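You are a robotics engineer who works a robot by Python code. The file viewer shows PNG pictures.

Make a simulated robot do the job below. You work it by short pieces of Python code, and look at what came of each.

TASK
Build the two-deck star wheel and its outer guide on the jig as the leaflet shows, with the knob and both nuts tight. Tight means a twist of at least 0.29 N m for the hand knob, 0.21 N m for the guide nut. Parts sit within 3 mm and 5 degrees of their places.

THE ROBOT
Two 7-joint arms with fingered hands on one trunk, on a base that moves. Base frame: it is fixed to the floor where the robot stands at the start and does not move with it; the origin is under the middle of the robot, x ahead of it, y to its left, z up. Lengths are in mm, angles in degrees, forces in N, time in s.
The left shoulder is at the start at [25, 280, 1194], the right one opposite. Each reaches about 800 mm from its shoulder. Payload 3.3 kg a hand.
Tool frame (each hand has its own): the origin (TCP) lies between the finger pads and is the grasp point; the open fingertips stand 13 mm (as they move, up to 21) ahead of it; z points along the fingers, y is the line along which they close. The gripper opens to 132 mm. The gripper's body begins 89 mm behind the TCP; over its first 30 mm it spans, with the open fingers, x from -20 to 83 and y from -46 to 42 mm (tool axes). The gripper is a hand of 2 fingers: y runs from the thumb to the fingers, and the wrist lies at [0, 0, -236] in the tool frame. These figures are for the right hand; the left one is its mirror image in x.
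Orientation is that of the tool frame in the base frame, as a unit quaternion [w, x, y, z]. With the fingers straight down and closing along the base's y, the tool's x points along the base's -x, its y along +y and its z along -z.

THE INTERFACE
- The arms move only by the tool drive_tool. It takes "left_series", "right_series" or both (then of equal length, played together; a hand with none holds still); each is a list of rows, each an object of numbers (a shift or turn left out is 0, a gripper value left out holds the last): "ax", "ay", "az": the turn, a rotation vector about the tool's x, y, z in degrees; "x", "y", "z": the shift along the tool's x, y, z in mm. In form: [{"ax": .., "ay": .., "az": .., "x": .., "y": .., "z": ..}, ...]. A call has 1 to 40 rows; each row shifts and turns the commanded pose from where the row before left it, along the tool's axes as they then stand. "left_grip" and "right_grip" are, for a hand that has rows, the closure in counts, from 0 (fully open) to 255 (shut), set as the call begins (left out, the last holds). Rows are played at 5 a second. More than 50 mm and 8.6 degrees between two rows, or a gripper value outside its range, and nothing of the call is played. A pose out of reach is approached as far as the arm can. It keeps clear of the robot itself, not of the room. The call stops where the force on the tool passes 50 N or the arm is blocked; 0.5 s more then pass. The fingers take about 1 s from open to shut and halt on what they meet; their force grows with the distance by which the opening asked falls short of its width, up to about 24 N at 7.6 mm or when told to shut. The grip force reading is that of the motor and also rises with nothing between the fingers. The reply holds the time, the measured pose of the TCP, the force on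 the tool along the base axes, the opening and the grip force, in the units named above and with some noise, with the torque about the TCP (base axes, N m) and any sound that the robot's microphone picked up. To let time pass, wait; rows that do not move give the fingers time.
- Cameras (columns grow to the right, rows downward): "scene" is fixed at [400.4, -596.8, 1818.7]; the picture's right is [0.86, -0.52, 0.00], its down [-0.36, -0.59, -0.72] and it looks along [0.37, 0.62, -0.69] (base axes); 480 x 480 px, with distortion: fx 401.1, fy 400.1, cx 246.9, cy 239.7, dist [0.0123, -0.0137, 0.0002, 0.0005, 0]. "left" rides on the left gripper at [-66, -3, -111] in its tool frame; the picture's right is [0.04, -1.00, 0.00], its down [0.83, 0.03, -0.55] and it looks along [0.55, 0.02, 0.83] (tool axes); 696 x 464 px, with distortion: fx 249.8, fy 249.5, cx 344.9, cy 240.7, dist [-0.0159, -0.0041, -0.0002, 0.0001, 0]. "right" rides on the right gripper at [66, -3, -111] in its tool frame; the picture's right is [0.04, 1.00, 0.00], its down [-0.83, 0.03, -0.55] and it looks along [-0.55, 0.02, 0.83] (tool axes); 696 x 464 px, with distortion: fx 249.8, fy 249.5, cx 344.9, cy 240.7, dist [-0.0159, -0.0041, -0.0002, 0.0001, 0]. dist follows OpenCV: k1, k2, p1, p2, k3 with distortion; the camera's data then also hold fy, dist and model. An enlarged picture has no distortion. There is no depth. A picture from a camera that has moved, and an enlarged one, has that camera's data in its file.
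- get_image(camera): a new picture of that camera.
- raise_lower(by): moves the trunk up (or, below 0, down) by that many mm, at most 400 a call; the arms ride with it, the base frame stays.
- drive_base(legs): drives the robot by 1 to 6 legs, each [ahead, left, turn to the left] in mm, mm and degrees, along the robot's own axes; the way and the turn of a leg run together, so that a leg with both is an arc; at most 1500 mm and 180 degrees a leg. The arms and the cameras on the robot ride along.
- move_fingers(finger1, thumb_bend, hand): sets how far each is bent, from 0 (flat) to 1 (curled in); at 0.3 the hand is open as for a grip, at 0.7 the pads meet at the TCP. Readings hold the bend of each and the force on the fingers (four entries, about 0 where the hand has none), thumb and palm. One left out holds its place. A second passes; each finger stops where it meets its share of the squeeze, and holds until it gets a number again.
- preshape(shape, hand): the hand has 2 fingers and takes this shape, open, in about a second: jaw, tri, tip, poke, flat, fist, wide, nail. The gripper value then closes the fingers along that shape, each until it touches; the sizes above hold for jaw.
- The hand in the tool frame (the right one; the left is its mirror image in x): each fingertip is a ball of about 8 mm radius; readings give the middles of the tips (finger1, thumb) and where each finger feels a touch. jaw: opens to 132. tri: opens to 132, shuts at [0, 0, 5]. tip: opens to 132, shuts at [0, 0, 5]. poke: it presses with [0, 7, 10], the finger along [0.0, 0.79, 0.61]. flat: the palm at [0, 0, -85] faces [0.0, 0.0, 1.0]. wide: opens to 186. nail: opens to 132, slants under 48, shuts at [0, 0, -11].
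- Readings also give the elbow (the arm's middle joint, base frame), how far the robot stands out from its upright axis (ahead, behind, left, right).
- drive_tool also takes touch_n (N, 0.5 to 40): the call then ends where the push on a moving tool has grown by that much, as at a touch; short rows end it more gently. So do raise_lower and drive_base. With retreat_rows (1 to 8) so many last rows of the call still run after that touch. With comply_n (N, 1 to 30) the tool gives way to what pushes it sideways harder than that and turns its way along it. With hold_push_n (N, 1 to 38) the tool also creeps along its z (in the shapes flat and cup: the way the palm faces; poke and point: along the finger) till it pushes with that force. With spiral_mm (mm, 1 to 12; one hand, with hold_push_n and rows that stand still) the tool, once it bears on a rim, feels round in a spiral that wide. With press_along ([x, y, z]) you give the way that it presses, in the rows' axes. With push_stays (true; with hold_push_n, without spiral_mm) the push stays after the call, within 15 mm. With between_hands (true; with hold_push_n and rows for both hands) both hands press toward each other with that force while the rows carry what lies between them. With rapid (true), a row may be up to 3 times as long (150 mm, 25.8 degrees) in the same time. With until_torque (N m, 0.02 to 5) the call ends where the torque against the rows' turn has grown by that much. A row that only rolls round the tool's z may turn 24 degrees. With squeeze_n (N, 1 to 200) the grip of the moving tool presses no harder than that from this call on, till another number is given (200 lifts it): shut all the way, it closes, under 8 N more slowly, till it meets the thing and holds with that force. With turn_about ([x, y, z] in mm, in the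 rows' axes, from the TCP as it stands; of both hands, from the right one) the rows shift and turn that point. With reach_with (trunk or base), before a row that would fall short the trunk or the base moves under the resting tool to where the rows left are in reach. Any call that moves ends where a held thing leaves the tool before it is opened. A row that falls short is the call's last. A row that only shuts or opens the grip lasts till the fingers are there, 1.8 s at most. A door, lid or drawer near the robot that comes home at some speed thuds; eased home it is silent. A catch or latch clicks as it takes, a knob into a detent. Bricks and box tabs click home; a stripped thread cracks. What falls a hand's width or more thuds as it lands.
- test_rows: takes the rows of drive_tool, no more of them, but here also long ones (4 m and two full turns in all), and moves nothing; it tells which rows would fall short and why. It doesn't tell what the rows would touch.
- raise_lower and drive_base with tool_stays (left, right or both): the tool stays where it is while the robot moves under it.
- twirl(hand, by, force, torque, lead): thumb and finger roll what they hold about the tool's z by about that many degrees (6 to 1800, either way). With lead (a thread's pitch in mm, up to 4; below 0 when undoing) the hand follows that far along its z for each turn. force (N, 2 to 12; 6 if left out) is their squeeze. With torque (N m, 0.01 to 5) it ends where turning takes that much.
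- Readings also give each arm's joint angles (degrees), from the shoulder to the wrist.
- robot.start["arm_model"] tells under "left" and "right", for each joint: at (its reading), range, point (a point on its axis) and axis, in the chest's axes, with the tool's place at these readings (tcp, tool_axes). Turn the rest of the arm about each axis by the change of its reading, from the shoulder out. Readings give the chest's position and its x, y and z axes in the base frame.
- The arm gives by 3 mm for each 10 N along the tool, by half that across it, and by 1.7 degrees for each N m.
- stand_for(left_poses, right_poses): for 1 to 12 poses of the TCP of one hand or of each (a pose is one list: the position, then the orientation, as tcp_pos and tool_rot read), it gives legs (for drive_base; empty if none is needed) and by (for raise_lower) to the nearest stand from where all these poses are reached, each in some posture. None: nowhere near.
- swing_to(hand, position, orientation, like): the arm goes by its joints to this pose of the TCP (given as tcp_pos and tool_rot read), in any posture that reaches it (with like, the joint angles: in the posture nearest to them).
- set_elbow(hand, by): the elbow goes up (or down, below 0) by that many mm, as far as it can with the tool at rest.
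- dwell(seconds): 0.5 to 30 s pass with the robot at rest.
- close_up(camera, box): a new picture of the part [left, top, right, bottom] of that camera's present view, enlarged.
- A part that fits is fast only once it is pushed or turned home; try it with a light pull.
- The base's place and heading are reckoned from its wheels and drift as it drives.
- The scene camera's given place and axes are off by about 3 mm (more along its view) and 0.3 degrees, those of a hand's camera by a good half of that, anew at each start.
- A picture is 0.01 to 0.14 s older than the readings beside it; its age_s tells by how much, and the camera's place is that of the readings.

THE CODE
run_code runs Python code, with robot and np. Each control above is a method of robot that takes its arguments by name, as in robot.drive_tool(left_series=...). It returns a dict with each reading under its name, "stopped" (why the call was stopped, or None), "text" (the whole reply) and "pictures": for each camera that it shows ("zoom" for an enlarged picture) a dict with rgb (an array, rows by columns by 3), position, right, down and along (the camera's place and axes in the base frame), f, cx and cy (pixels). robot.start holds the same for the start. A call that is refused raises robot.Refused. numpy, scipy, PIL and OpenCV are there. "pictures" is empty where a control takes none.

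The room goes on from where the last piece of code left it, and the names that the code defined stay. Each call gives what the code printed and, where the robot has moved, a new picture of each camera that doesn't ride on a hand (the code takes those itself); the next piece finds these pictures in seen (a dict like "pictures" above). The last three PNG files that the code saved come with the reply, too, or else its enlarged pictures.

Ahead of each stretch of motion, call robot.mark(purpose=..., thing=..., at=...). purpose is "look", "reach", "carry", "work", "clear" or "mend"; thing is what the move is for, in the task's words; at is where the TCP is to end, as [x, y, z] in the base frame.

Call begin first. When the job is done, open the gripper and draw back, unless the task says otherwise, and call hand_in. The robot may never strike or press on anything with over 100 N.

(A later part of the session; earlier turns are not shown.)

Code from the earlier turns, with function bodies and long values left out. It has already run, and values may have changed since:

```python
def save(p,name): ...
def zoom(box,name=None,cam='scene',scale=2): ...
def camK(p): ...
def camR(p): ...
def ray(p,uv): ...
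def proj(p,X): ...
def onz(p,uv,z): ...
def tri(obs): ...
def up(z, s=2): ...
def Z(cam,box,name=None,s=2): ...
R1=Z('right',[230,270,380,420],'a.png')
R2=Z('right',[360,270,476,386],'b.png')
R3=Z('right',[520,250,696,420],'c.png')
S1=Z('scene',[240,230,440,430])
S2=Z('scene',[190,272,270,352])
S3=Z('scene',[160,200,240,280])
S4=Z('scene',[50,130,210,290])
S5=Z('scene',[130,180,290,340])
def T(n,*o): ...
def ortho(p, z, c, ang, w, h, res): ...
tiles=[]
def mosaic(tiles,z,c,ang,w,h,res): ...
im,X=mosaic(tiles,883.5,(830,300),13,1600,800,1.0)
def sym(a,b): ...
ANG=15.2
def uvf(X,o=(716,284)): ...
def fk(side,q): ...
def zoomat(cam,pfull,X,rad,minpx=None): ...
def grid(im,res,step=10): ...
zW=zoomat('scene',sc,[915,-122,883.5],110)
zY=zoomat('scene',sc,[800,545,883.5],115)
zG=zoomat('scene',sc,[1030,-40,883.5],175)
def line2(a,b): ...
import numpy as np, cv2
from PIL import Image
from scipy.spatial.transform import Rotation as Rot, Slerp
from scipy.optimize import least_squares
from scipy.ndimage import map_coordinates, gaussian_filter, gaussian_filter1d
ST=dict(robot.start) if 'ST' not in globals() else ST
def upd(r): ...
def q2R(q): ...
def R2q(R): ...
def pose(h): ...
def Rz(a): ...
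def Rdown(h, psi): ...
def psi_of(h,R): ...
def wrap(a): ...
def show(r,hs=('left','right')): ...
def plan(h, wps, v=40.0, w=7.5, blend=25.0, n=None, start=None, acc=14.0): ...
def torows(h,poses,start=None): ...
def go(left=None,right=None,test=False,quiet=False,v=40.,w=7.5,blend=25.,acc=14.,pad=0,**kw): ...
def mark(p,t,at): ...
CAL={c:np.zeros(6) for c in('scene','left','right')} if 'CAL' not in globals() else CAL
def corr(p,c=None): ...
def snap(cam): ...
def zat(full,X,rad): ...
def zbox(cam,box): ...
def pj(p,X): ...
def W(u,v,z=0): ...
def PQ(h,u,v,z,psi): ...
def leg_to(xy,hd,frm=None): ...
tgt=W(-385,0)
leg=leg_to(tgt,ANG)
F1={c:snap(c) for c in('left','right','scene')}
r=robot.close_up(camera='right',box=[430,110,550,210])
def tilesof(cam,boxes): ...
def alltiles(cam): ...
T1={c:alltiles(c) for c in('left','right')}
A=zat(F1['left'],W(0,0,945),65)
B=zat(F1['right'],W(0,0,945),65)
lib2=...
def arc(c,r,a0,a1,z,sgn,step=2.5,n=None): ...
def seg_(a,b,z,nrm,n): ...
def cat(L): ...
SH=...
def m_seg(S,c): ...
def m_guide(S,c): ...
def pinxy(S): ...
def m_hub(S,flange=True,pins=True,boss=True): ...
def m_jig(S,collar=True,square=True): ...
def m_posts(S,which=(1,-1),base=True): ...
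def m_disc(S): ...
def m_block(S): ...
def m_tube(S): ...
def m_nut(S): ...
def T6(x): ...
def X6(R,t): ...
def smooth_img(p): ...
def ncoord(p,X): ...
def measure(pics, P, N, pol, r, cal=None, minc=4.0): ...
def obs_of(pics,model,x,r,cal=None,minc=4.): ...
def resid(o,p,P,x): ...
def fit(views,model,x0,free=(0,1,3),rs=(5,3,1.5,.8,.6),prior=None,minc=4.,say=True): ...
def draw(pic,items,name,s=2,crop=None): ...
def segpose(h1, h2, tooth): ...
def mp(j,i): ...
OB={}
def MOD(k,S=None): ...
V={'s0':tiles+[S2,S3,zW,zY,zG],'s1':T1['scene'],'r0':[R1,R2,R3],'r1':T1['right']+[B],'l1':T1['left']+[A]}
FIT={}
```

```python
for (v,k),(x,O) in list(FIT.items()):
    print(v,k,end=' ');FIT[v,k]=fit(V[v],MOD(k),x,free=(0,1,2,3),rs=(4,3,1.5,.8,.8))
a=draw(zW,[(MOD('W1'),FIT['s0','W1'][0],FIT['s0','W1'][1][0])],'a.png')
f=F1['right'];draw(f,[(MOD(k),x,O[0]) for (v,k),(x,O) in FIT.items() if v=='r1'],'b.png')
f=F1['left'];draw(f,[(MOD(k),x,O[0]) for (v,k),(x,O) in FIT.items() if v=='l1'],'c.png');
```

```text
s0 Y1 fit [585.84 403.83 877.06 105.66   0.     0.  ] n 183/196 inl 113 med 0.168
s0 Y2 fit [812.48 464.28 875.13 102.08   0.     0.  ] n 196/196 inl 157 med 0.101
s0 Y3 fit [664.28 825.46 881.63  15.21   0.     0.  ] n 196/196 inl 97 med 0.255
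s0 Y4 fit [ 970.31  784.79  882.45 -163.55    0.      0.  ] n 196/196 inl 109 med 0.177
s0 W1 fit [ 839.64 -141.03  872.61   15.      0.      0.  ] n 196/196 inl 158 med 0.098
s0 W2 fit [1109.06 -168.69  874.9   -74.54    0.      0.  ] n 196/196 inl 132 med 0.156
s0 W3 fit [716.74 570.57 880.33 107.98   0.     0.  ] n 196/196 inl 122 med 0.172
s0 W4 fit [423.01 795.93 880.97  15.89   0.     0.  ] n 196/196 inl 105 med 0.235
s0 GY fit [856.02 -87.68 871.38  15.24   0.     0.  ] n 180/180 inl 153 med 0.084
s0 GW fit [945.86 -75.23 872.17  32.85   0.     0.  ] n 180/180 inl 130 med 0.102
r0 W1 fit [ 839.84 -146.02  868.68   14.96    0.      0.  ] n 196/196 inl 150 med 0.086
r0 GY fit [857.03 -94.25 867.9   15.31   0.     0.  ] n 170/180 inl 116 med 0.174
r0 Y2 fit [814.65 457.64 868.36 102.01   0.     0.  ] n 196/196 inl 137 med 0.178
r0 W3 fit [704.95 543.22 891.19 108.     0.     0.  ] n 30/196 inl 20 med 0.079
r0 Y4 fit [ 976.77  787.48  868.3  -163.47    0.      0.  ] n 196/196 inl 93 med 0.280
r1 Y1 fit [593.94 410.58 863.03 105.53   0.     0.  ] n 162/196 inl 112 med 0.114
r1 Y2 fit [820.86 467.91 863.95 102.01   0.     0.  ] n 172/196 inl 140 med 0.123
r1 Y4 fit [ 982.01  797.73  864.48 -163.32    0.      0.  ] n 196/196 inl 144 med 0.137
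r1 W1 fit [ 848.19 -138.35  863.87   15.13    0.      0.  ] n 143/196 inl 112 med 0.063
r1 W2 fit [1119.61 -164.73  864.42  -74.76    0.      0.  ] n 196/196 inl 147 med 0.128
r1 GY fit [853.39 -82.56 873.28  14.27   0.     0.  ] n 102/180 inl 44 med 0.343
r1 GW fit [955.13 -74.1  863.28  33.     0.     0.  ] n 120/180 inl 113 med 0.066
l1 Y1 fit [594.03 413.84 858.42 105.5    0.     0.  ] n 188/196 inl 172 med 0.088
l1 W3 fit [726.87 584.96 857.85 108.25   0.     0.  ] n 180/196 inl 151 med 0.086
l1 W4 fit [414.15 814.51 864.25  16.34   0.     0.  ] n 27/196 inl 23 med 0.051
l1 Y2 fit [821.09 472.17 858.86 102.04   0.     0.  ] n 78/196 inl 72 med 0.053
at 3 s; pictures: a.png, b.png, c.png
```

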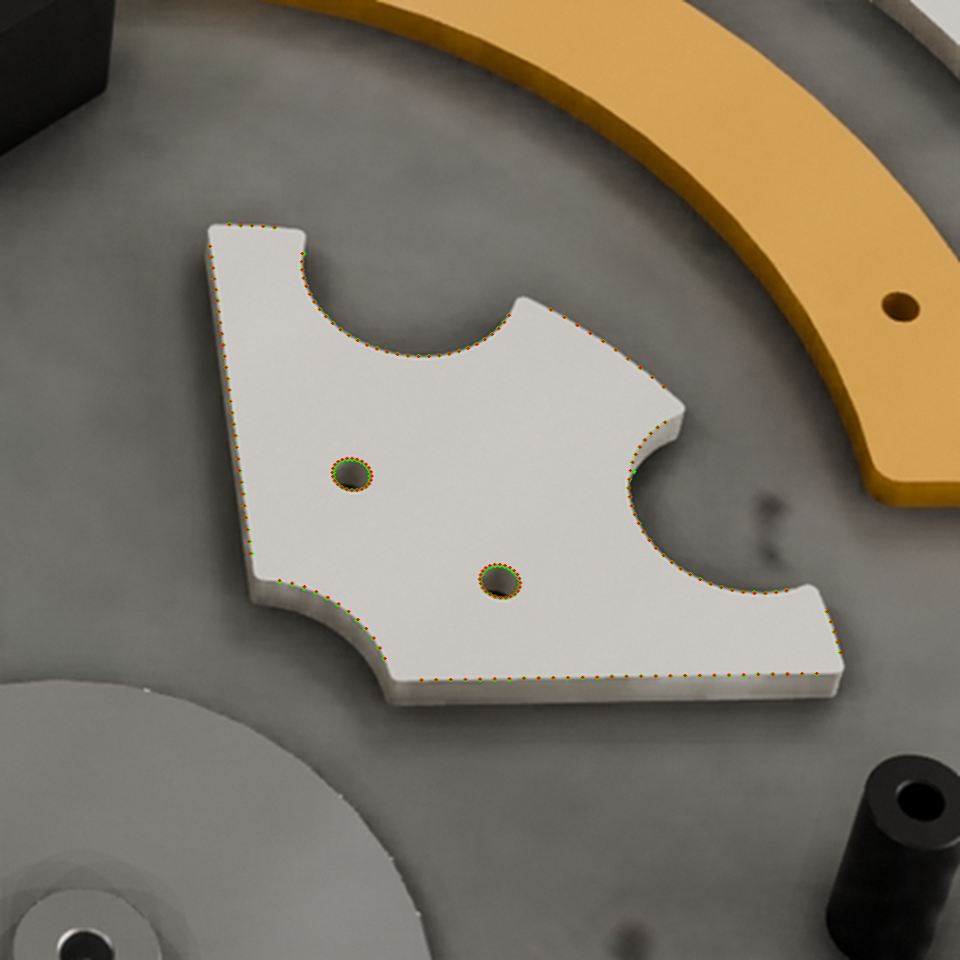

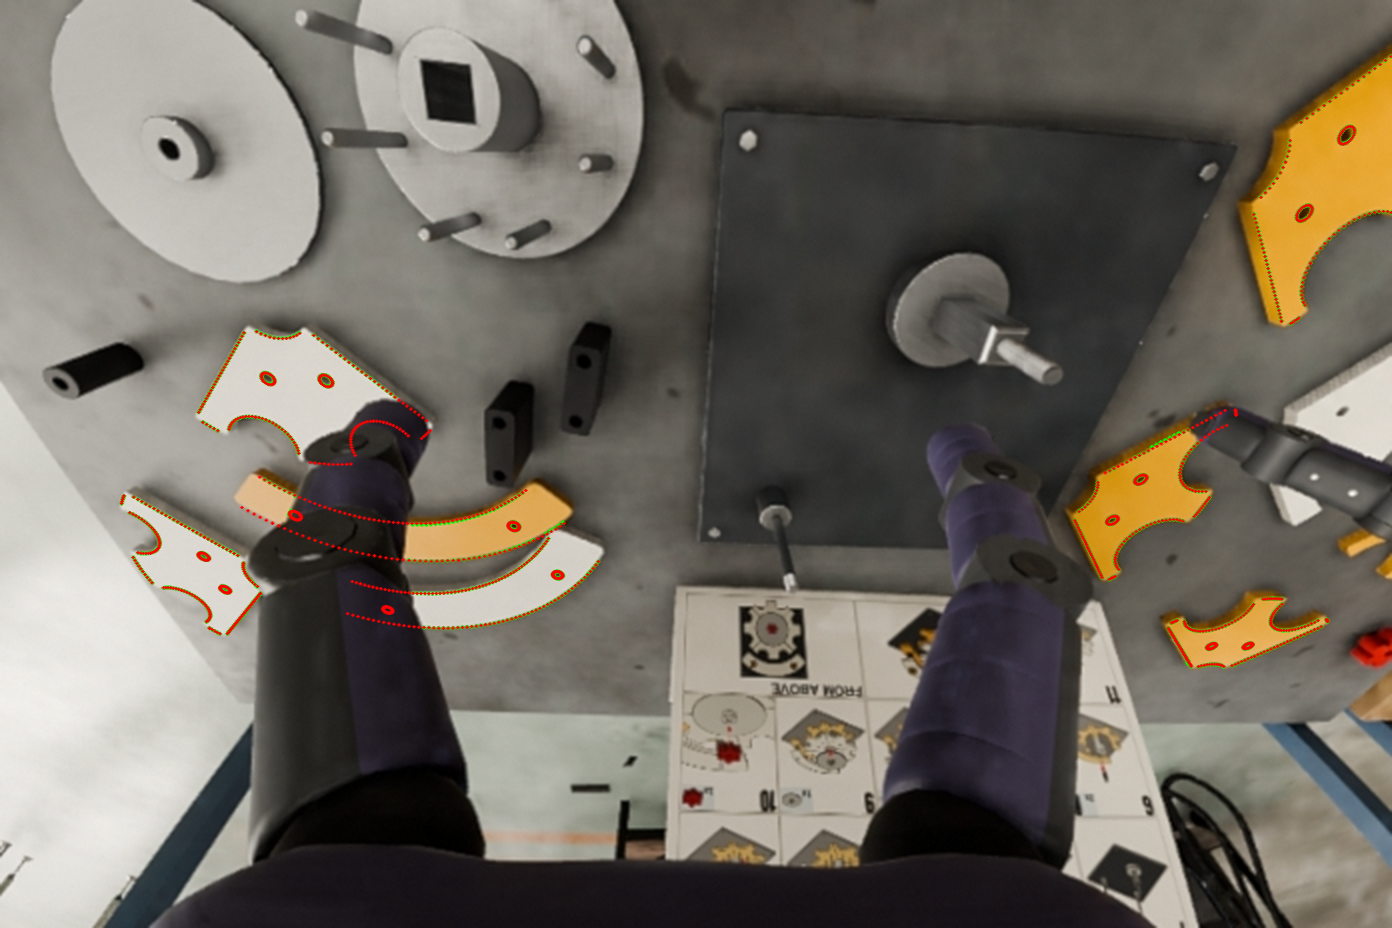

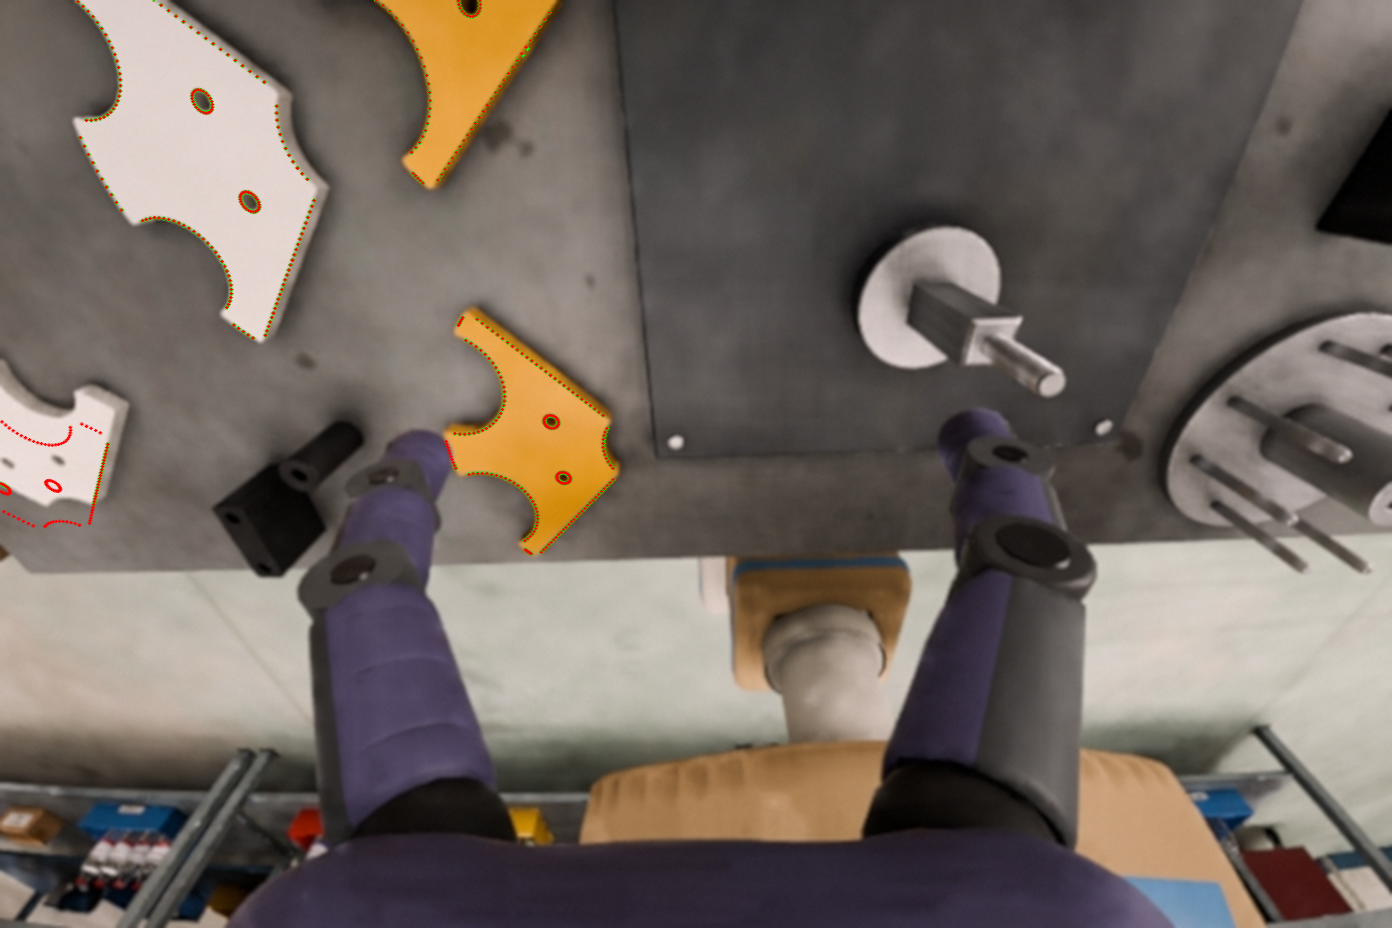

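```python
print('GY',end=' ');FIT['r1','GY']=fit(V['r1'],MOD('GY'),[864,-85,863.8,15.3],rs=(5,3,1.5,.8))
print('W4',end=' ');FIT['l1','W4']=fit(V['l1'],MOD('W4'),[427,815,858.4,16.1],rs=(8,5,3,1.5,.8))
del FIT['r0','W3']
def BA(FIT,V,OB,shape=(),fixed_view=None,sig=(1.,5.),zfree=None,verbose=True):
    vs=sorted({v for v,k in FIT});ks=sorted({k for v,k in FIT});shape=list(shape)
    x0=np.r_[np.zeros(6*len(vs)),np.concatenate([OB[k][[0,1,3]] for k in ks]),OB[ks[0]][2],[SH[s] for s in shape]]
    def unpack(y):
        C={v:y[6*i:6*i+6] for i,v in enumerate(vs)};o=6*len(vs);zt=y[o+3*len(ks)]
        Ob={k:np.array([y[o+3*i],y[o+3*i+1],zt,y[o+3*i+2],0,0]) for i,k in enumerate(ks)}
        S=dict(SH);S.update({s:y[o+3*len(ks)+1+i] for i,s in enumerate(shape)});return C,Ob,S
    def f(y,split=False):
        C,Ob,S=unpack(y);cp={v:corr(V[v][0],C[v]) for v in vs};M={k:MOD(k,S)[0] for k in ks};E={}
        for (v,k),(x,O) in FIT.items(): E[v,k]=resid(O[0],cp[v],M[k],Ob[k])/np.maximum(O[0]['d']/300,.6)
        if split:return E
        return np.concatenate(list(E.values())+[np.r_[C[v][:3]/sig[0],C[v][3:]/sig[1]]*.05 for v in vs])
    s=least_squares(f,x0,x_scale='jac');s=least_squares(f,s.x,loss='soft_l1',f_scale=.1,x_scale='jac',max_nfev=60)
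    C,Ob,S=unpack(s.x);E=f(s.x,True)
    if verbose:
        for v in vs:print(v,'rot',C[v][:3].round(3),'t cam',C[v][3:],'t world',camR(V[v][0]).T@C[v][3:],'med',np.median(np.abs(np.concatenate([e for (vv,k),e in E.items() if vv==v]))).round(3))
        print({s_:round(float(S[s_]),2) for s_ in shape},'ZT',Ob[ks[0]][2].round(2))
    return C,Ob,S,E
C,Ob,S,E=BA(FIT,V,OB,shape='Ri hx hy hr rc pY pW gap gRo gY gW ghx ghy'.split())
for k in Ob:print(k,Ob[k])
```

```text
GY fit [863.79 -86.37 863.8   15.22   0.     0.  ] n 91/180 inl 80 med 0.081
W4 fit [432.5  808.84 858.4   16.31   0.     0.  ] n 129/196 inl 63 med 0.268
l1 rot [ 0.04  0.45 -0.05] t cam [ 6.88  6.27 -0.85] t world [-3.08 -7.77  4.2 ] med 0.033
r0 rot [-0.18  0.02 -0.  ] t cam [4.97 0.92 2.3 ] t world [ 1.84  5.05 -1.4 ] med 0.05
r1 rot [-0.14  0.09 -0.11] t cam [-0.73 -2.78 -2.4 ] t world [-3.25 -1.8   0.47] med 0.034
s0 rot [ 0.3  -0.11 -0.09] t cam [ 1.45 -1.56  6.82] t world [ 4.35  4.4  -3.57] med 0.028
{'Ri': 27.63, 'hx': 57.81, 'hy': 21.06, 'hr': 4.35, 'rc': 124.08, 'pY': 32.65, 'pW': 25.68, 'gap': 0.44, 'gRo': 200.66, 'gY': 158.76, 'gW': 151.8, 'ghx': 156.7, 'ghy': 90.28} ZT 863.57
GW [950.02 -76.49 863.57  32.87   0.     0.  ]
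GY [859.68 -88.93 863.57  15.22   0.     0.  ]
W1 [ 843.88 -141.15  863.57   14.98    0.      0.  ]
W2 [1115.45 -168.62  863.57  -74.7     0.      0.  ]
W3 [724.02 578.97 863.57 107.93   0.     0.  ]
W4 [429.34 806.7  863.57  15.87   0.     0.  ]
Y1 [590.44 408.61 863.57 105.21   0.     0.  ]
Y2 [817.55 465.8  863.57 101.71   0.     0.  ]
Y3 [672.45 835.59 863.57  15.23   0.     0.  ]
Y4 [ 979.79  795.42  863.57 -163.46    0.      0.  ]
at 3 s; pictures: none, as the robot has not moved
```

```python
SH.update({k:float(v) for k,v in S.items()});OB.update(Ob)
ims=[]
for h in('left','right'):
    p,R=pose(h);row=[]
    for tip in ST[h+'_fingertips']:
        c=p+R@np.array(tip);z=zat(F1[h],c,22);q=up(z,1);im=q['rgb'].copy()
        d=c-z['position'];d/=np.linalg.norm(d);e1=np.cross(d,[0,0,1]);e1/=np.linalg.norm(e1);e2=np.cross(d,e1)
        for a in np.radians(np.arange(0,360,10)):
            uv=pj(q,c+8*(np.cos(a)*e1+np.sin(a)*e2));cv2.circle(im,(int(uv[0]),int(uv[1])),1,(255,0,0),-1)
        row.append(im[:460])
    ims.append(np.hstack(row))
Image.fromarray(np.vstack(ims)).save('a.png')
```

```text
at 3 s; pictures: a.png
```

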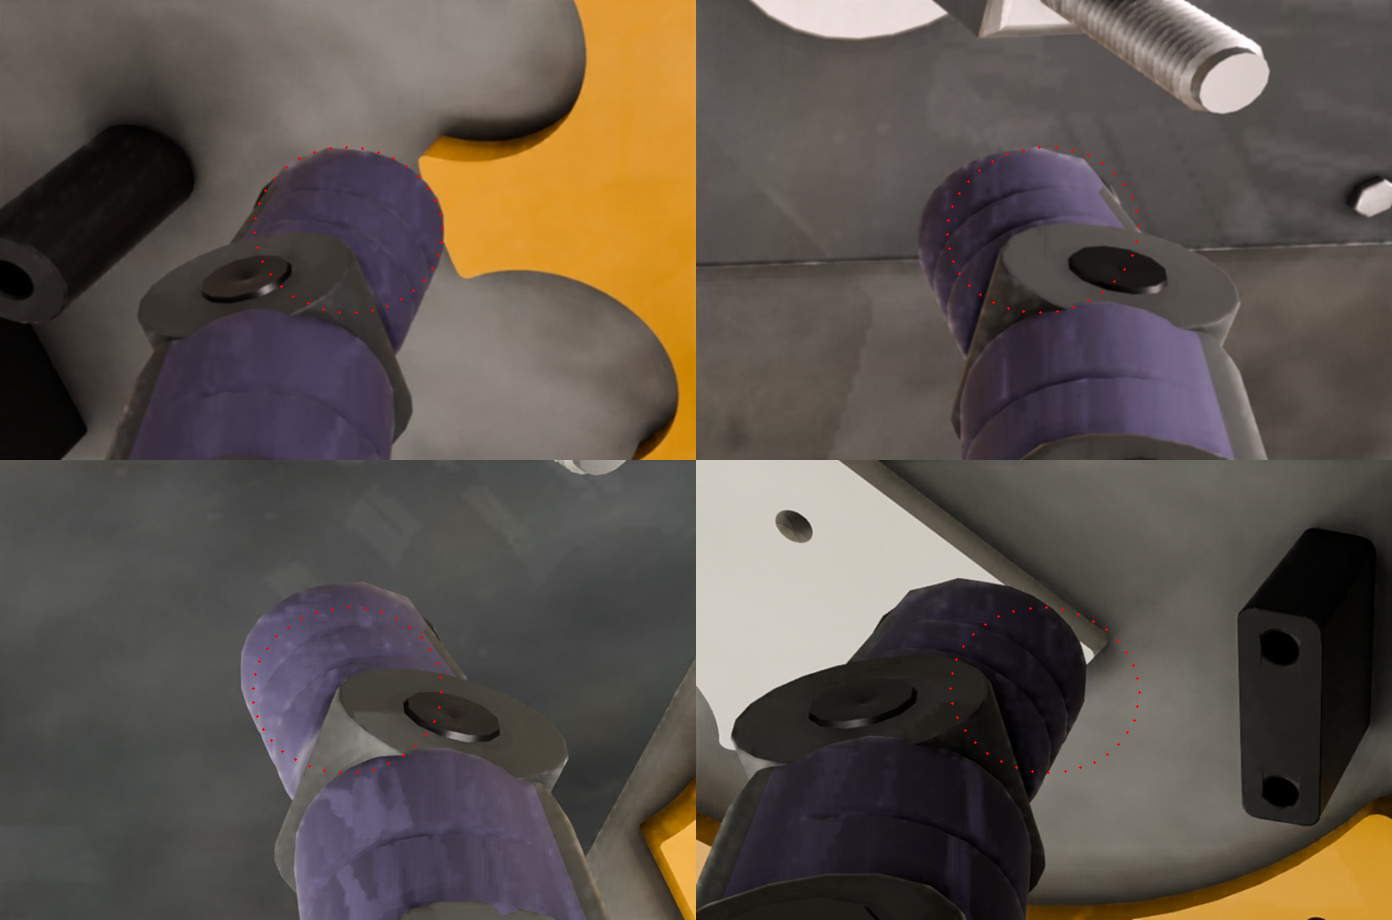

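```python
def corr(p,c=None):
    c=(p['c'] if 'c' in p else CAL[p['cam']]) if c is None else c
    R=camR(p);q=dict(p);q['position']=np.array(p['position'])+R.T@c[3:]
    R2=Rot.from_rotvec(np.radians(c[:3])).as_matrix()@R
    q['right'],q['down'],q['along']=R2;return q
for v in C:
    for p in V[v]:p['c']=C[v]
for p in V['s1']+[S1,S4,S5]:p['c']=C['s0']
F1['left']['c']=C['l1'];F1['right']['c']=C['r1']
s1,s2,s3,s4,s5,r1_,r2_,r3_=[corr(p) for p in(S1,S2,S3,S4,S5,R1,R2,R3)];a_,b_=corr(up(A)),corr(up(B));fl,fr=corr(up(F1['left'])),corr(up(F1['right']))
n1=T('nut1',(s1,(451,822)),(r1_,(395,431)))
dc=T('disc',(s1,(213,593)),(r1_,(849,397)),(fr,(168,149)))
t2=T('tubeR',(s1,(537,533)),(r1_,(649,714)),(fr,(61,383)))
hb=T('hubtop',(s2,(428,377)),(r2_,(777,574)),(fr,(448,92)))
pins=[T('pin',(s2,a),(r2_,b)) for a,b in [((166,469),(879,391)),((290,587),(676,412)),((530,594),(510,537)),((673,484),(520,646)),((680,295),(682,720)),((556,191),(858,704))]]
T('pinbase',(s2,(304,765)),(r2_,(610,177)))
b1=[T('blk1',(s5,(701,576)),(r2_,(927,736)),(fr,(584,361))),T('blk1',(s5,(770,539)),(r2_,(897,820)),(fr,(576,421)))];b2=[T('blk2',(s5,(851,589)),(fr,(499,423))),T('blk2',(s5,(916,550)),(fr,(500,475)))]
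sd=T('stud',(s3,(305,300)),(a_,(877,567)),(b_,(897,643)))
T('postL',(s5,(446,89)),(r3_,(725,786)));T('postR',(s5,(675,233)),(fr,(791,588)));T('postRbase',(s5,(675,340)),(fr,(774,516)))
T('bolt',(s5,(82,395)),(fl,(676,441)),(fr,(1209,172)))
T('sq1',(a_,(639,380)),(b_,(753,603)));T('sq2',(a_,(789,372)),(b_,(622,598)));T('sq3',(a_,(601,519)),(b_,(813,464)))
T('sqb',(a_,(584,271)),(b_,(446,468)));T('sqb',(a_,(447,392)),(b_,(603,357)))
T('platecorner',(s5,(49,402)),(fr,(1236,146)),(fl,(657,458)))
t1=T('T1',(s4,(337,465)),(fl,(298,472)));b4=[T('B4',(s4,(175,475)),(fl,(264,566))),T('B4',(s4,(241,445)),(fl,(233,518)))]
```

```text
nut1 [ 797.24 -341.31  881.52] [0.05, 0.05]
disc [ 768.4  -178.42  883.76] [0.19, 0.29, 0.23]
tubeR [ 924.3  -253.11  915.3 ] [0.4, 0.34, 0.19]
hubtop [696.22  -1.93 945.62] [0.39, 0.45, 0.27]
pin [635.58   6.87 943.84] [0.23, 0.23]
pin [644.67 -33.98 943.11] [0.0, 0.0]
pin [687.95 -62.68 943.49] [0.02, 0.02]
pin [729.23 -54.02 943.32] [0.08, 0.08]
pin [757.55 -10.26 943.57] [0.01, 0.01]
pin [748.56  30.46 943.87] [0.04, 0.04]
pinbase [643.73 -34.18 875.37] [0.34, 0.34]
blk1 [808.66  73.29 915.88] [0.34, 0.07, 0.3]
blk1 [850.68  76.09 915.89] [0.5, 0.08, 0.44]
blk2 [867.17  27.81 916.09] [0.3, 0.3]
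blk2 [909.12  32.46 915.44] [0.56, 0.56]
stud [ 717.27  283.46 1000.17] [0.16, 0.17, 0.17]
postL [845.34 412.13 980.13] [0.07, 0.07]
postR [891.35 235.94 981.19] [0.67, 0.67]
postRbase [890.16 234.73 905.59] [0.05, 0.05]
bolt [601.06 390.88 879.17] [0.29, 0.25, 0.5]
sq1 [724.18 295.51 957.98] [0.34, 0.34]
sq2 [729.42 276.72 958.29] [0.12, 0.12]
sq3 [705.03 290.53 957.97] [0.07, 0.07]
sqb [729.04 276.53 895.2 ] [0.05, 0.05]
sqb [705.05 290.58 896.43] [0.13, 0.13]
platecorner [584.02 399.78 874.94] [0.63, 0.5, 0.43]
T1 [550.73 605.79 913.57] [0.22, 0.22]
B4 [466.47 643.6  915.17] [0.36, 0.36]
B4 [507.18 651.53 915.81] [0.2, 0.2]
at 3 s; pictures: none, as the robot has not moved
```

```python
ZT=865.6
SH.update(t=10.,ft=10.,bh=80.,ph=78.,cz=30.,sz=134.5,qz=92.5,pbz=40.,ptz=115.,bz=50.,tz=50.,nz=16.,dbh=18.,dt=4.)
for k in OB:OB[k][2]=ZT
def blkpose(b):
    d=b[1]-b[0];m=(b[0]+b[1])/2;return np.array([m[0],m[1],ZT,np.degrees(np.arctan2(d[1],d[0]))-90,0,0])
b3=[onz(s4,(294,178),ZT+50),onz(s4,(322,204),ZT+50)];n2=onz(s1,(815,207),ZT+16)
OB.update(hub=np.array([*hb[:2],ZT,12.3,0,0]),jig=np.array([*sd[:2],ZT,15.,0,0]),disc=np.array([*dc[:2],ZT,0,0,0]),B1=blkpose(b1),B2=blkpose(b2),B3=blkpose(b3),B4=blkpose(b4),
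   T1=np.array([*t1[:2],ZT,0,0,0]),T2=np.array([*t2[:2],ZT,0,0,0]),N1=np.array([*n1[:2],ZT,0,0,0]),N2=np.array([*n2[:2],ZT,0,0,0]))
def shapefit(views,mf,x0,names,free=(0,1,3),rs=(3,2,1,.7),minc=4.):
    x=np.array(x0,float);free=list(free);S=dict(SH)
    for r in rs:
        O=[obs_of(v,mf(S),x,r,None,minc) for v in views];cp=[corr(v[0]) for v in views]
        def f(y):
            z=x.copy();z[free]=y[:len(free)];S2=dict(S);S2.update(zip(names,y[len(free):]));P=mf(S2)[0]
            return np.concatenate([resid(o,p,P,z) for o,p in zip(O,cp)])
        s=least_squares(f,np.r_[x[free],[S[n] for n in names]],loss='cauchy',f_scale=max(r/6,.1));x[free]=s.x[:len(free)];S.update(zip(names,map(float,s.x[len(free):])))
    print(x,{n:round(S[n],2) for n in names},len(s.fun),np.median(np.abs(s.fun)).round(3));SH.update(S);return x,O
VV=[V[v] for v in('s0','r0','r1','l1')]
OB['hub'],Oh=shapefit(VV,m_hub,OB['hub'],['fR','bR','sq','pr','ft','bh','ph'])
OB['jig'],Oj=shapefit(VV,m_jig,OB['jig'],['cR','cz','sz','sr','qz','qh'])
OB['disc'],Od=shapefit(VV[:3],m_disc,OB['disc'],['dR','dt','dbR','dbh','dhr'],free=(0,1))
xp,Op=shapefit(VV[:3],m_posts,OB['jig'],['pbz','pbR','ptz','ptr'],free=(3,))
OB['B1'],Obk=shapefit(VV[:3],m_block,OB['B1'],['bl','bw','bz'],minc=1.5)
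OB['T2'],Ot=shapefit(VV[:3],m_tube,OB['T2'],['tR','tz'],free=(0,1),minc=1.5)
OB['N1'],On=shapefit(VV[:2],m_nut,OB['N1'],['nR','nz','nhr'],free=(0,1))
draw(F1['right'],[(m_hub(SH),OB['hub'],Oh[2]),(m_jig(SH),OB['jig'],Oj[2]),(m_disc(SH),OB['disc'],Od[2]),(m_posts(SH),xp),(m_block(SH),OB['B1']),(m_block(SH),OB['B2']),(m_tube(SH),OB['T2'])],'a.png')
draw(A,[(m_jig(SH),OB['jig'],Oj[3])],'b.png')
K1=Z('scene',[136,127,176,167]);K2=Z('right',[650,300,696,345]);Image.fromarray(np.hstack([K1['rgb'][:920],K2['rgb'][:920,400:]])).save('c.png')
```

```text
[696.41  -1.94 865.6   11.84   0.     0.  ] {'fR': 77.32, 'bR': 21.68, 'sq': 10.53, 'pr': 2.53, 'ft': 9.64, 'bh': 79.61, 'ph': 77.91} 881 0.134
[717.3  283.53 865.6   15.24   0.     0.  ] {'cR': 34.63, 'cz': 29.6, 'sz': 135.02, 'sr': 3.98, 'qz': 92.48, 'qh': 10.02} 498 0.181
[ 768.5 -178.3  865.6    0.     0.     0. ] {'dR': 75.18, 'dt': 5.35, 'dbR': 15.79, 'dbh': 17.22, 'dhr': 5.46} 449 0.158
[717.3  283.53 865.6   15.3    0.     0.  ] {'pbz': 38.92, 'pbR': 11.96, 'ptz': 115.99, 'ptr': 2.95} 187 0.155
[830.25  74.9  865.6  -86.09   0.     0.  ] {'bl': 30.53, 'bw': 9.87, 'bz': 49.9} 335 0.166
[ 924.91 -253.34  865.6     0.      0.      0.  ] {'tR': 11.31, 'tz': 49.2} 210 0.224
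[ 797.61 -341.57  865.6     0.      0.      0.  ] {'nR': 14.68, 'nz': 15.56, 'nhr': 4.34} 144 0.156
at 3 s; pictures: a.png, b.png, c.png
```

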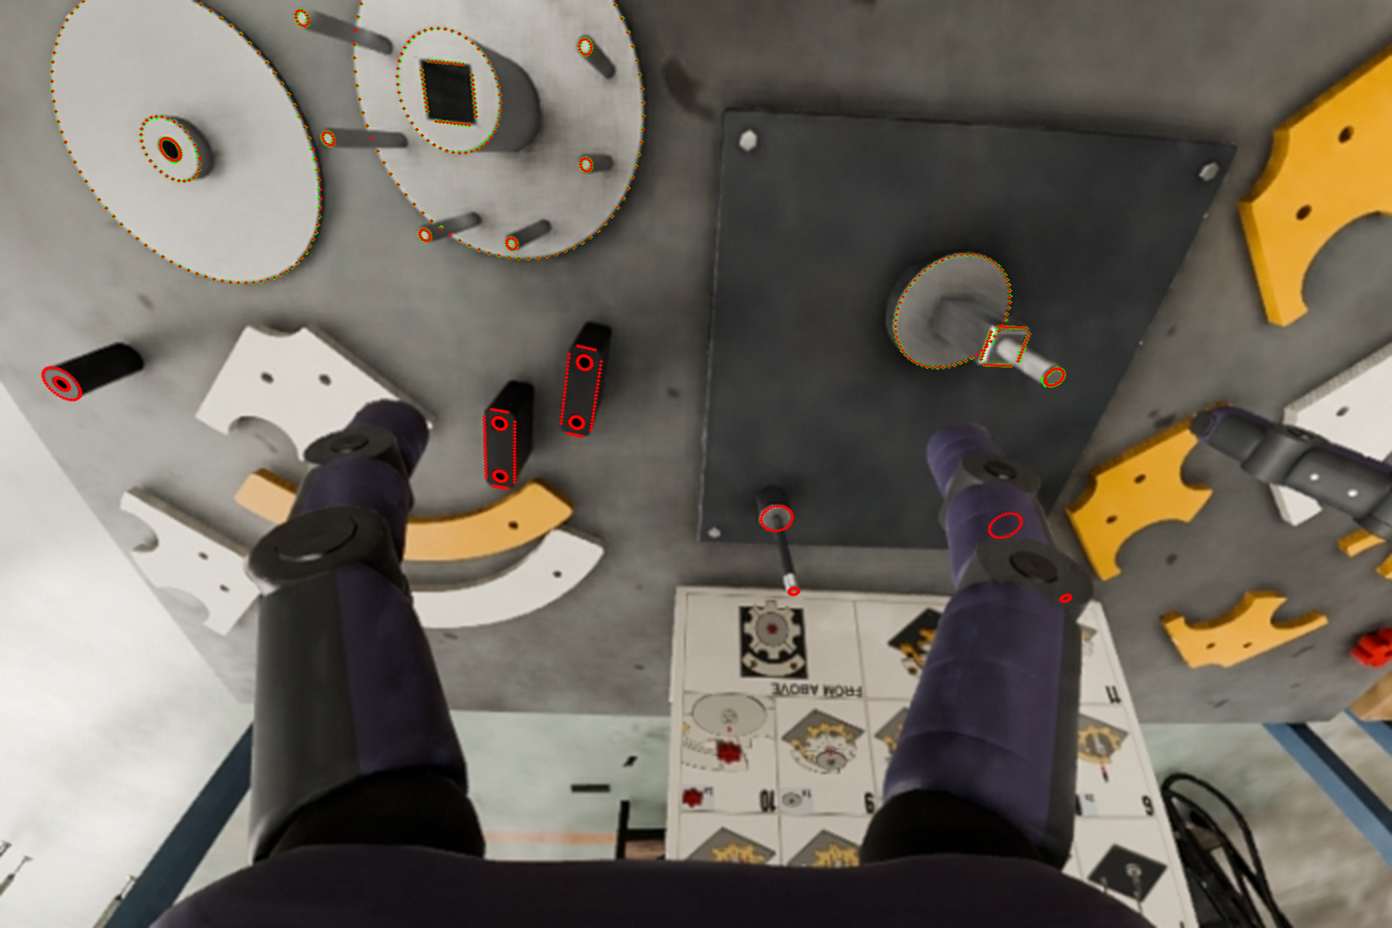

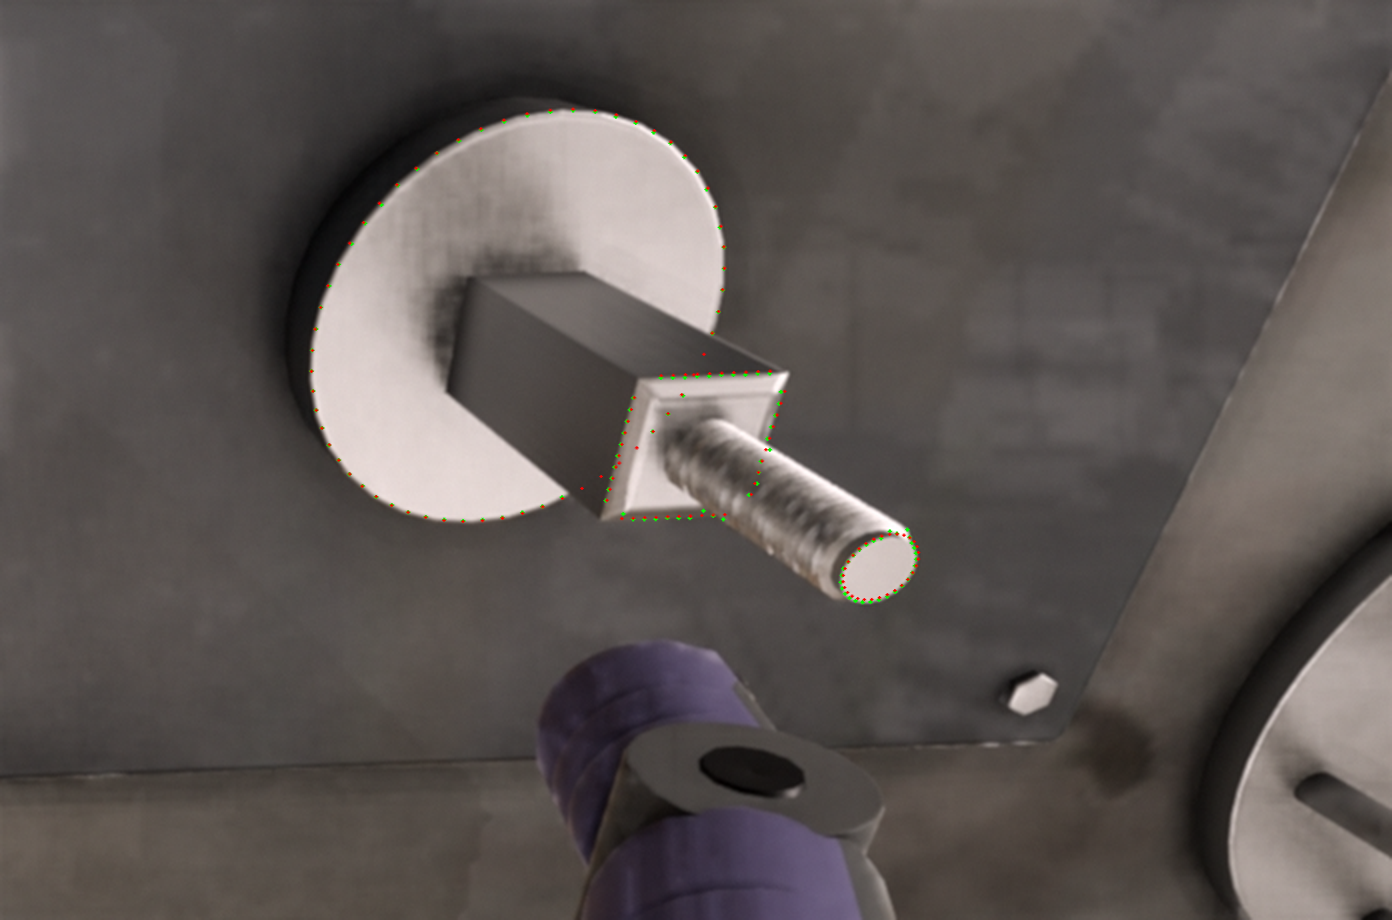

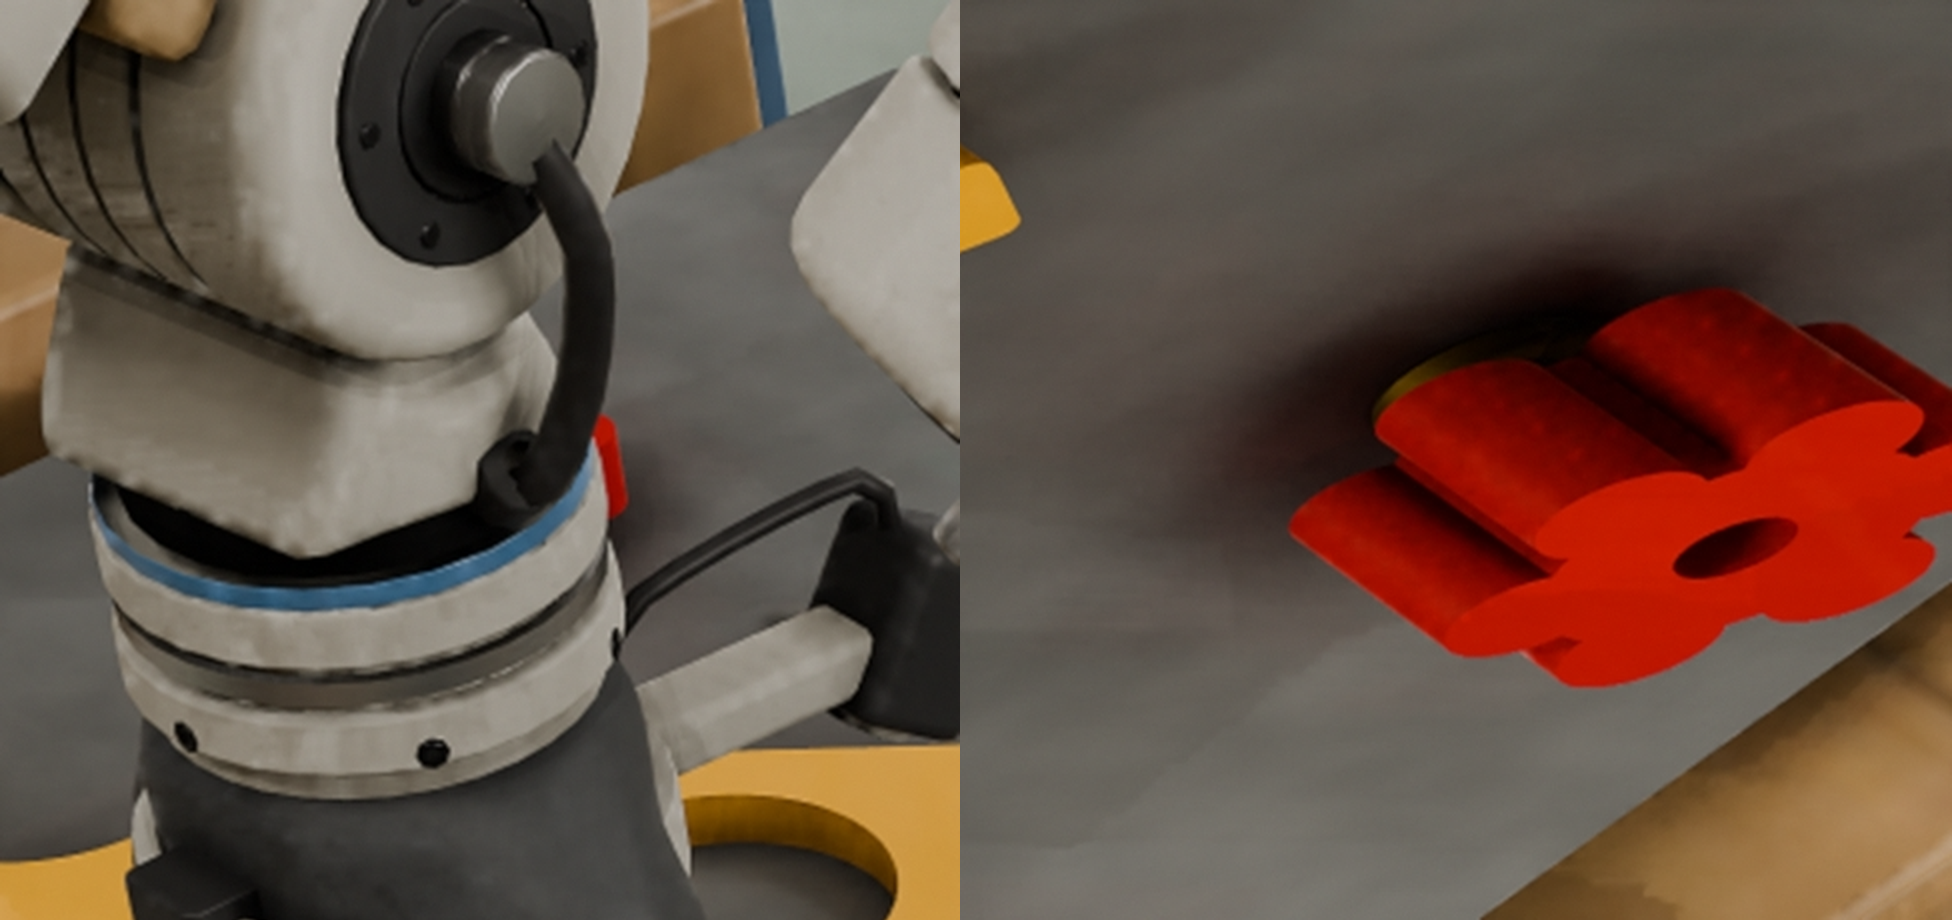

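```python
SH.update(Ro=130.,hx=58.26,hy=21.21)
for k in 'Ri hr rc pY pW gRo gY gW ghx ghy fR bR cR'.split():SH[k]*=130/129
SH.update(ft=10.,bh=80.,ph=78.,cz=30.,sz=136.,qz=93.,pbz=40.,ptz=117.,bz=50.,tz=50.,nz=16.,dbh=18.,dt=5.)
ZT=861.
for k in OB:
    OB[k][:2]=np.array([717,283])+(OB[k][:2]-[717,283])*130/129;OB[k][2]=ZT
FIT['s0','hub']=(OB['hub'],Oh[:1]);FIT['r1','hub']=(OB['hub'],Oh[2:3]);FIT['r0','hub']=(OB['hub'],Oh[1:2])
for i,v in enumerate(('s0','r0','r1','l1')):FIT[v,'jig']=(OB['jig'],Oj[i:i+1])
for i,v in enumerate(('s0','r0','r1')):FIT[v,'disc']=(OB['disc'],Od[i:i+1]);FIT[v,'posts']=(OB['jig'],Op[i:i+1])
OB['posts']=OB['jig'].copy()
C,Ob,S,E=BA(FIT,V,OB,shape='Ri hx hy hr rc pY pW gap gRo gY gW ghx ghy fR bR cR ft bh ph cz sz qz pbz ptz dR dt dbh dbR sq qh'.split(),sig=(.3,3))
for k in Ob:print(k,Ob[k])
```

```text
l1 rot [0.09 0.39 0.03] t cam [ 3.41  3.76 -0.81] t world [-1.84 -3.92  2.77] med 0.046
r0 rot [-0.17 -0.03  0.06] t cam [ 3.83 -1.04  2.42] t world [ 0.32  3.84 -2.59] med 0.067
r1 rot [-0.13  0.04 -0.05] t cam [ 0.28 -2.46 -0.94] t world [-2.53 -0.51 -0.57] med 0.045
s0 rot [ 0.31 -0.07 -0.04] t cam [ 3.01 -1.85  1.38] t world [3.75 0.4  0.39] med 0.029
{'Ri': 27.86, 'hx': 58.27, 'hy': 21.21, 'hr': 4.38, 'rc': 125.02, 'pY': 32.89, 'pW': 25.87, 'gap': 0.47, 'gRo': 202.15, 'gY': 159.92, 'gW': 152.91, 'ghx': 157.85, 'ghy': 90.95, 'fR': 77.89, 'bR': 21.77, 'cR': 34.87, 'ft': 9.66, 'bh': 80.29, 'ph': 78.53, 'cz': 29.86, 'sz': 135.96, 'qz': 93.07, 'pbz': 39.48, 'ptz': 116.96, 'dR': 75.73, 'dt': 5.35, 'dbh': 17.27, 'dbR': 15.81, 'sq': 10.62, 'qh': 10.09} ZT 862.06
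GW [953.05 -76.18 862.06  32.95   0.     0.  ]
GY [862.01 -88.81 862.06  15.29   0.     0.  ]
W1 [ 846.1  -141.44  862.06   15.05    0.      0.  ]
W2 [1119.81 -168.78  862.06  -74.64    0.      0.  ]
W3 [724.47 583.83 862.06 108.     0.     0.  ]
W4 [427.12 812.91 862.06  15.96   0.     0.  ]
Y1 [590.15 412.01 862.06 105.29   0.     0.  ]
Y2 [818.91 469.99 862.06 101.8    0.     0.  ]
Y3 [672.14 842.3  862.06  15.3    0.     0.  ]
Y4 [ 981.93  802.38  862.06 -163.39    0.      0.  ]
disc [ 770.31 -178.95  862.06   -0.67    0.      0.  ]
hub [697.38  -1.35 862.06  11.92   0.     0.  ]
jig [718.09 286.24 862.06  15.5    0.     0.  ]
posts [717.87 285.78 862.06  15.45   0.     0.  ]
at 3 s; pictures: none, as the robot has not moved
```

```python
SH.update({k:float(v) for k,v in S.items()});OB.update(Ob);ZT=862.06
for k in OB:OB[k][2]=ZT
for v in C:
    for p in V[v]:p['c']=C[v]
for k,vs in dict(B1='s0 r1',B2='s0 r1',B3='s0',B4='s0 l1',T1='s0 l1',T2='s0 r1',N1='s0 r0',N2='s0').items():
    print(k,end=' ');OB[k],_=fit([V[v] for v in vs.split()],MOD(k),OB[k],free=(0,1,3) if k[0]=='B' else (0,1),rs=(4,3,2,1),minc=1.5)
def pt(x,p): R,t=T6(x);return R@np.array(p,float)+t
OD=np.array([4,3,0.])
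pl=pt(OB['Y1'],[115.5,0,85])+OD;pr=pt(OB['hub'],[0,0,120])+OD
WL=[(pl,Rdown('left',OB['Y1'][3]))];WR=[(pr,Rdown('right',180+OB['hub'][3]))]
r=go(left=WL,right=WR,test=True)
```

```text
B1 fit [832.36  76.23 862.06 -86.09   0.     0.  ] n 232/232 inl 134 med 0.200
B2 fit [891.02  31.33 862.06 -83.95   0.     0.  ] n 232/232 inl 138 med 0.195
B3 fit [ 620.65  908.31  862.06 -167.13    0.      0.  ] n 116/116 inl 56 med 0.261
B4 fit [483.98 652.96 862.06 -76.49   0.     0.  ] n 232/232 inl 131 med 0.205
T1 fit [548.54 608.34 862.06   0.     0.     0.  ] n 140/140 inl 66 med 0.263
T2 fit [ 927.54 -254.5   862.06    0.      0.      0.  ] n 140/140 inl 60 med 0.377
N1 fit [ 799.52 -343.38  862.06    0.      0.      0.  ] n 144/144 inl 82 med 0.221
N2 fit [1265.74 -151.63  862.06    0.      0.      0.  ] n 72/72 inl 37 med 0.239
15 rows; every row is in reach
left fingertips at the last pose, as now bent (base frame): [[491.0, 508.0, 943.0], [635.0, 547.0, 943.0]]
right fingertips at the last pose, as now bent (base frame): [[684.0, 72.0, 979.0], [715.0, -73.0, 978.0]]
at 3 s; pictures: scene
```

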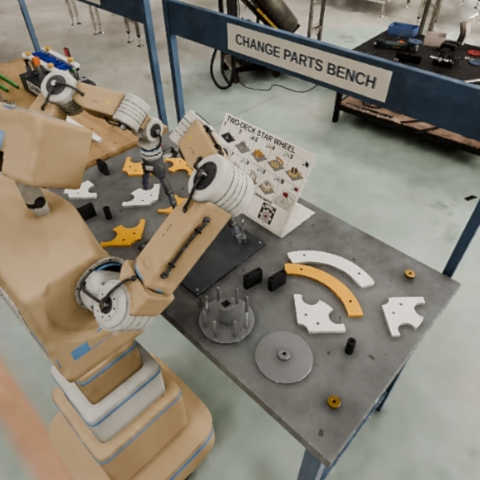

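```python
mark('reach','hub',pr)
r=go(left=WL,right=WR,left_grip=150,right_grip=128)
LOG=[]
def look(h):
    f=snap(h);p,R=pose(h);o=R.T@(f['position']-p);LOG.append((h,o,camR(f)@R,list(ST[h+'_joint angles']),f['position']));return f
print(pl,pr)
F2={h:look(h) for h in('left','right')}
for l in LOG:print(l[0],l[1])
T2={h:alltiles(h) for h in('left','right')}
for h in F2:Image.fromarray(up(F2[h])['rgb']).save(h+'.png')
```

```text
15 rows
t 7.3 stopped: None
left [563.1 525.7 945.8] psi 104.95 zaxis [ 0.11 -0.23] F [-0.3, -0.1, -0.7] T [0.01, -0.04, 0.02] w 54.5 gf 0.1 tips [[0.3, 35.0, 5.3], [0.1, -35.7, 4.9]] ff [0.1, 0.0, 0.1, 0.0, 0.0, 0.0] q [124.4, 42.9, -116.9, 134.2, -70.9, 14.4, -2.3]
right [699.4  -0.1 984.4] psi -168.07 zaxis [-0.02  0.23] F [-0.9, 0.3, 0.2] T [-0.02, 0.0, 0.02] w 65.2 gf 0.0 tips [[-0.1, 41.4, 5.1], [0.0, -41.2, 4.8]] ff [0.0, 0.0, 0.1, 0.0, 0.0, 0.0] q [134.3, 42.2, -118.8, 136.0, -68.8, 22.3, 93.6]
  > left joints allow a turn about the tool's z of: [170.0, -170.0]
  > right joints allow a turn about the tool's z of: [70.0, -260.0]
[563.68 526.42 947.06] [701.38   1.65 982.06]
left [ -65.25   -2.34 -112.99]
right [  66.76   -3.22 -111.14]
at 7 s; pictures: scene, left.png, right.png
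```

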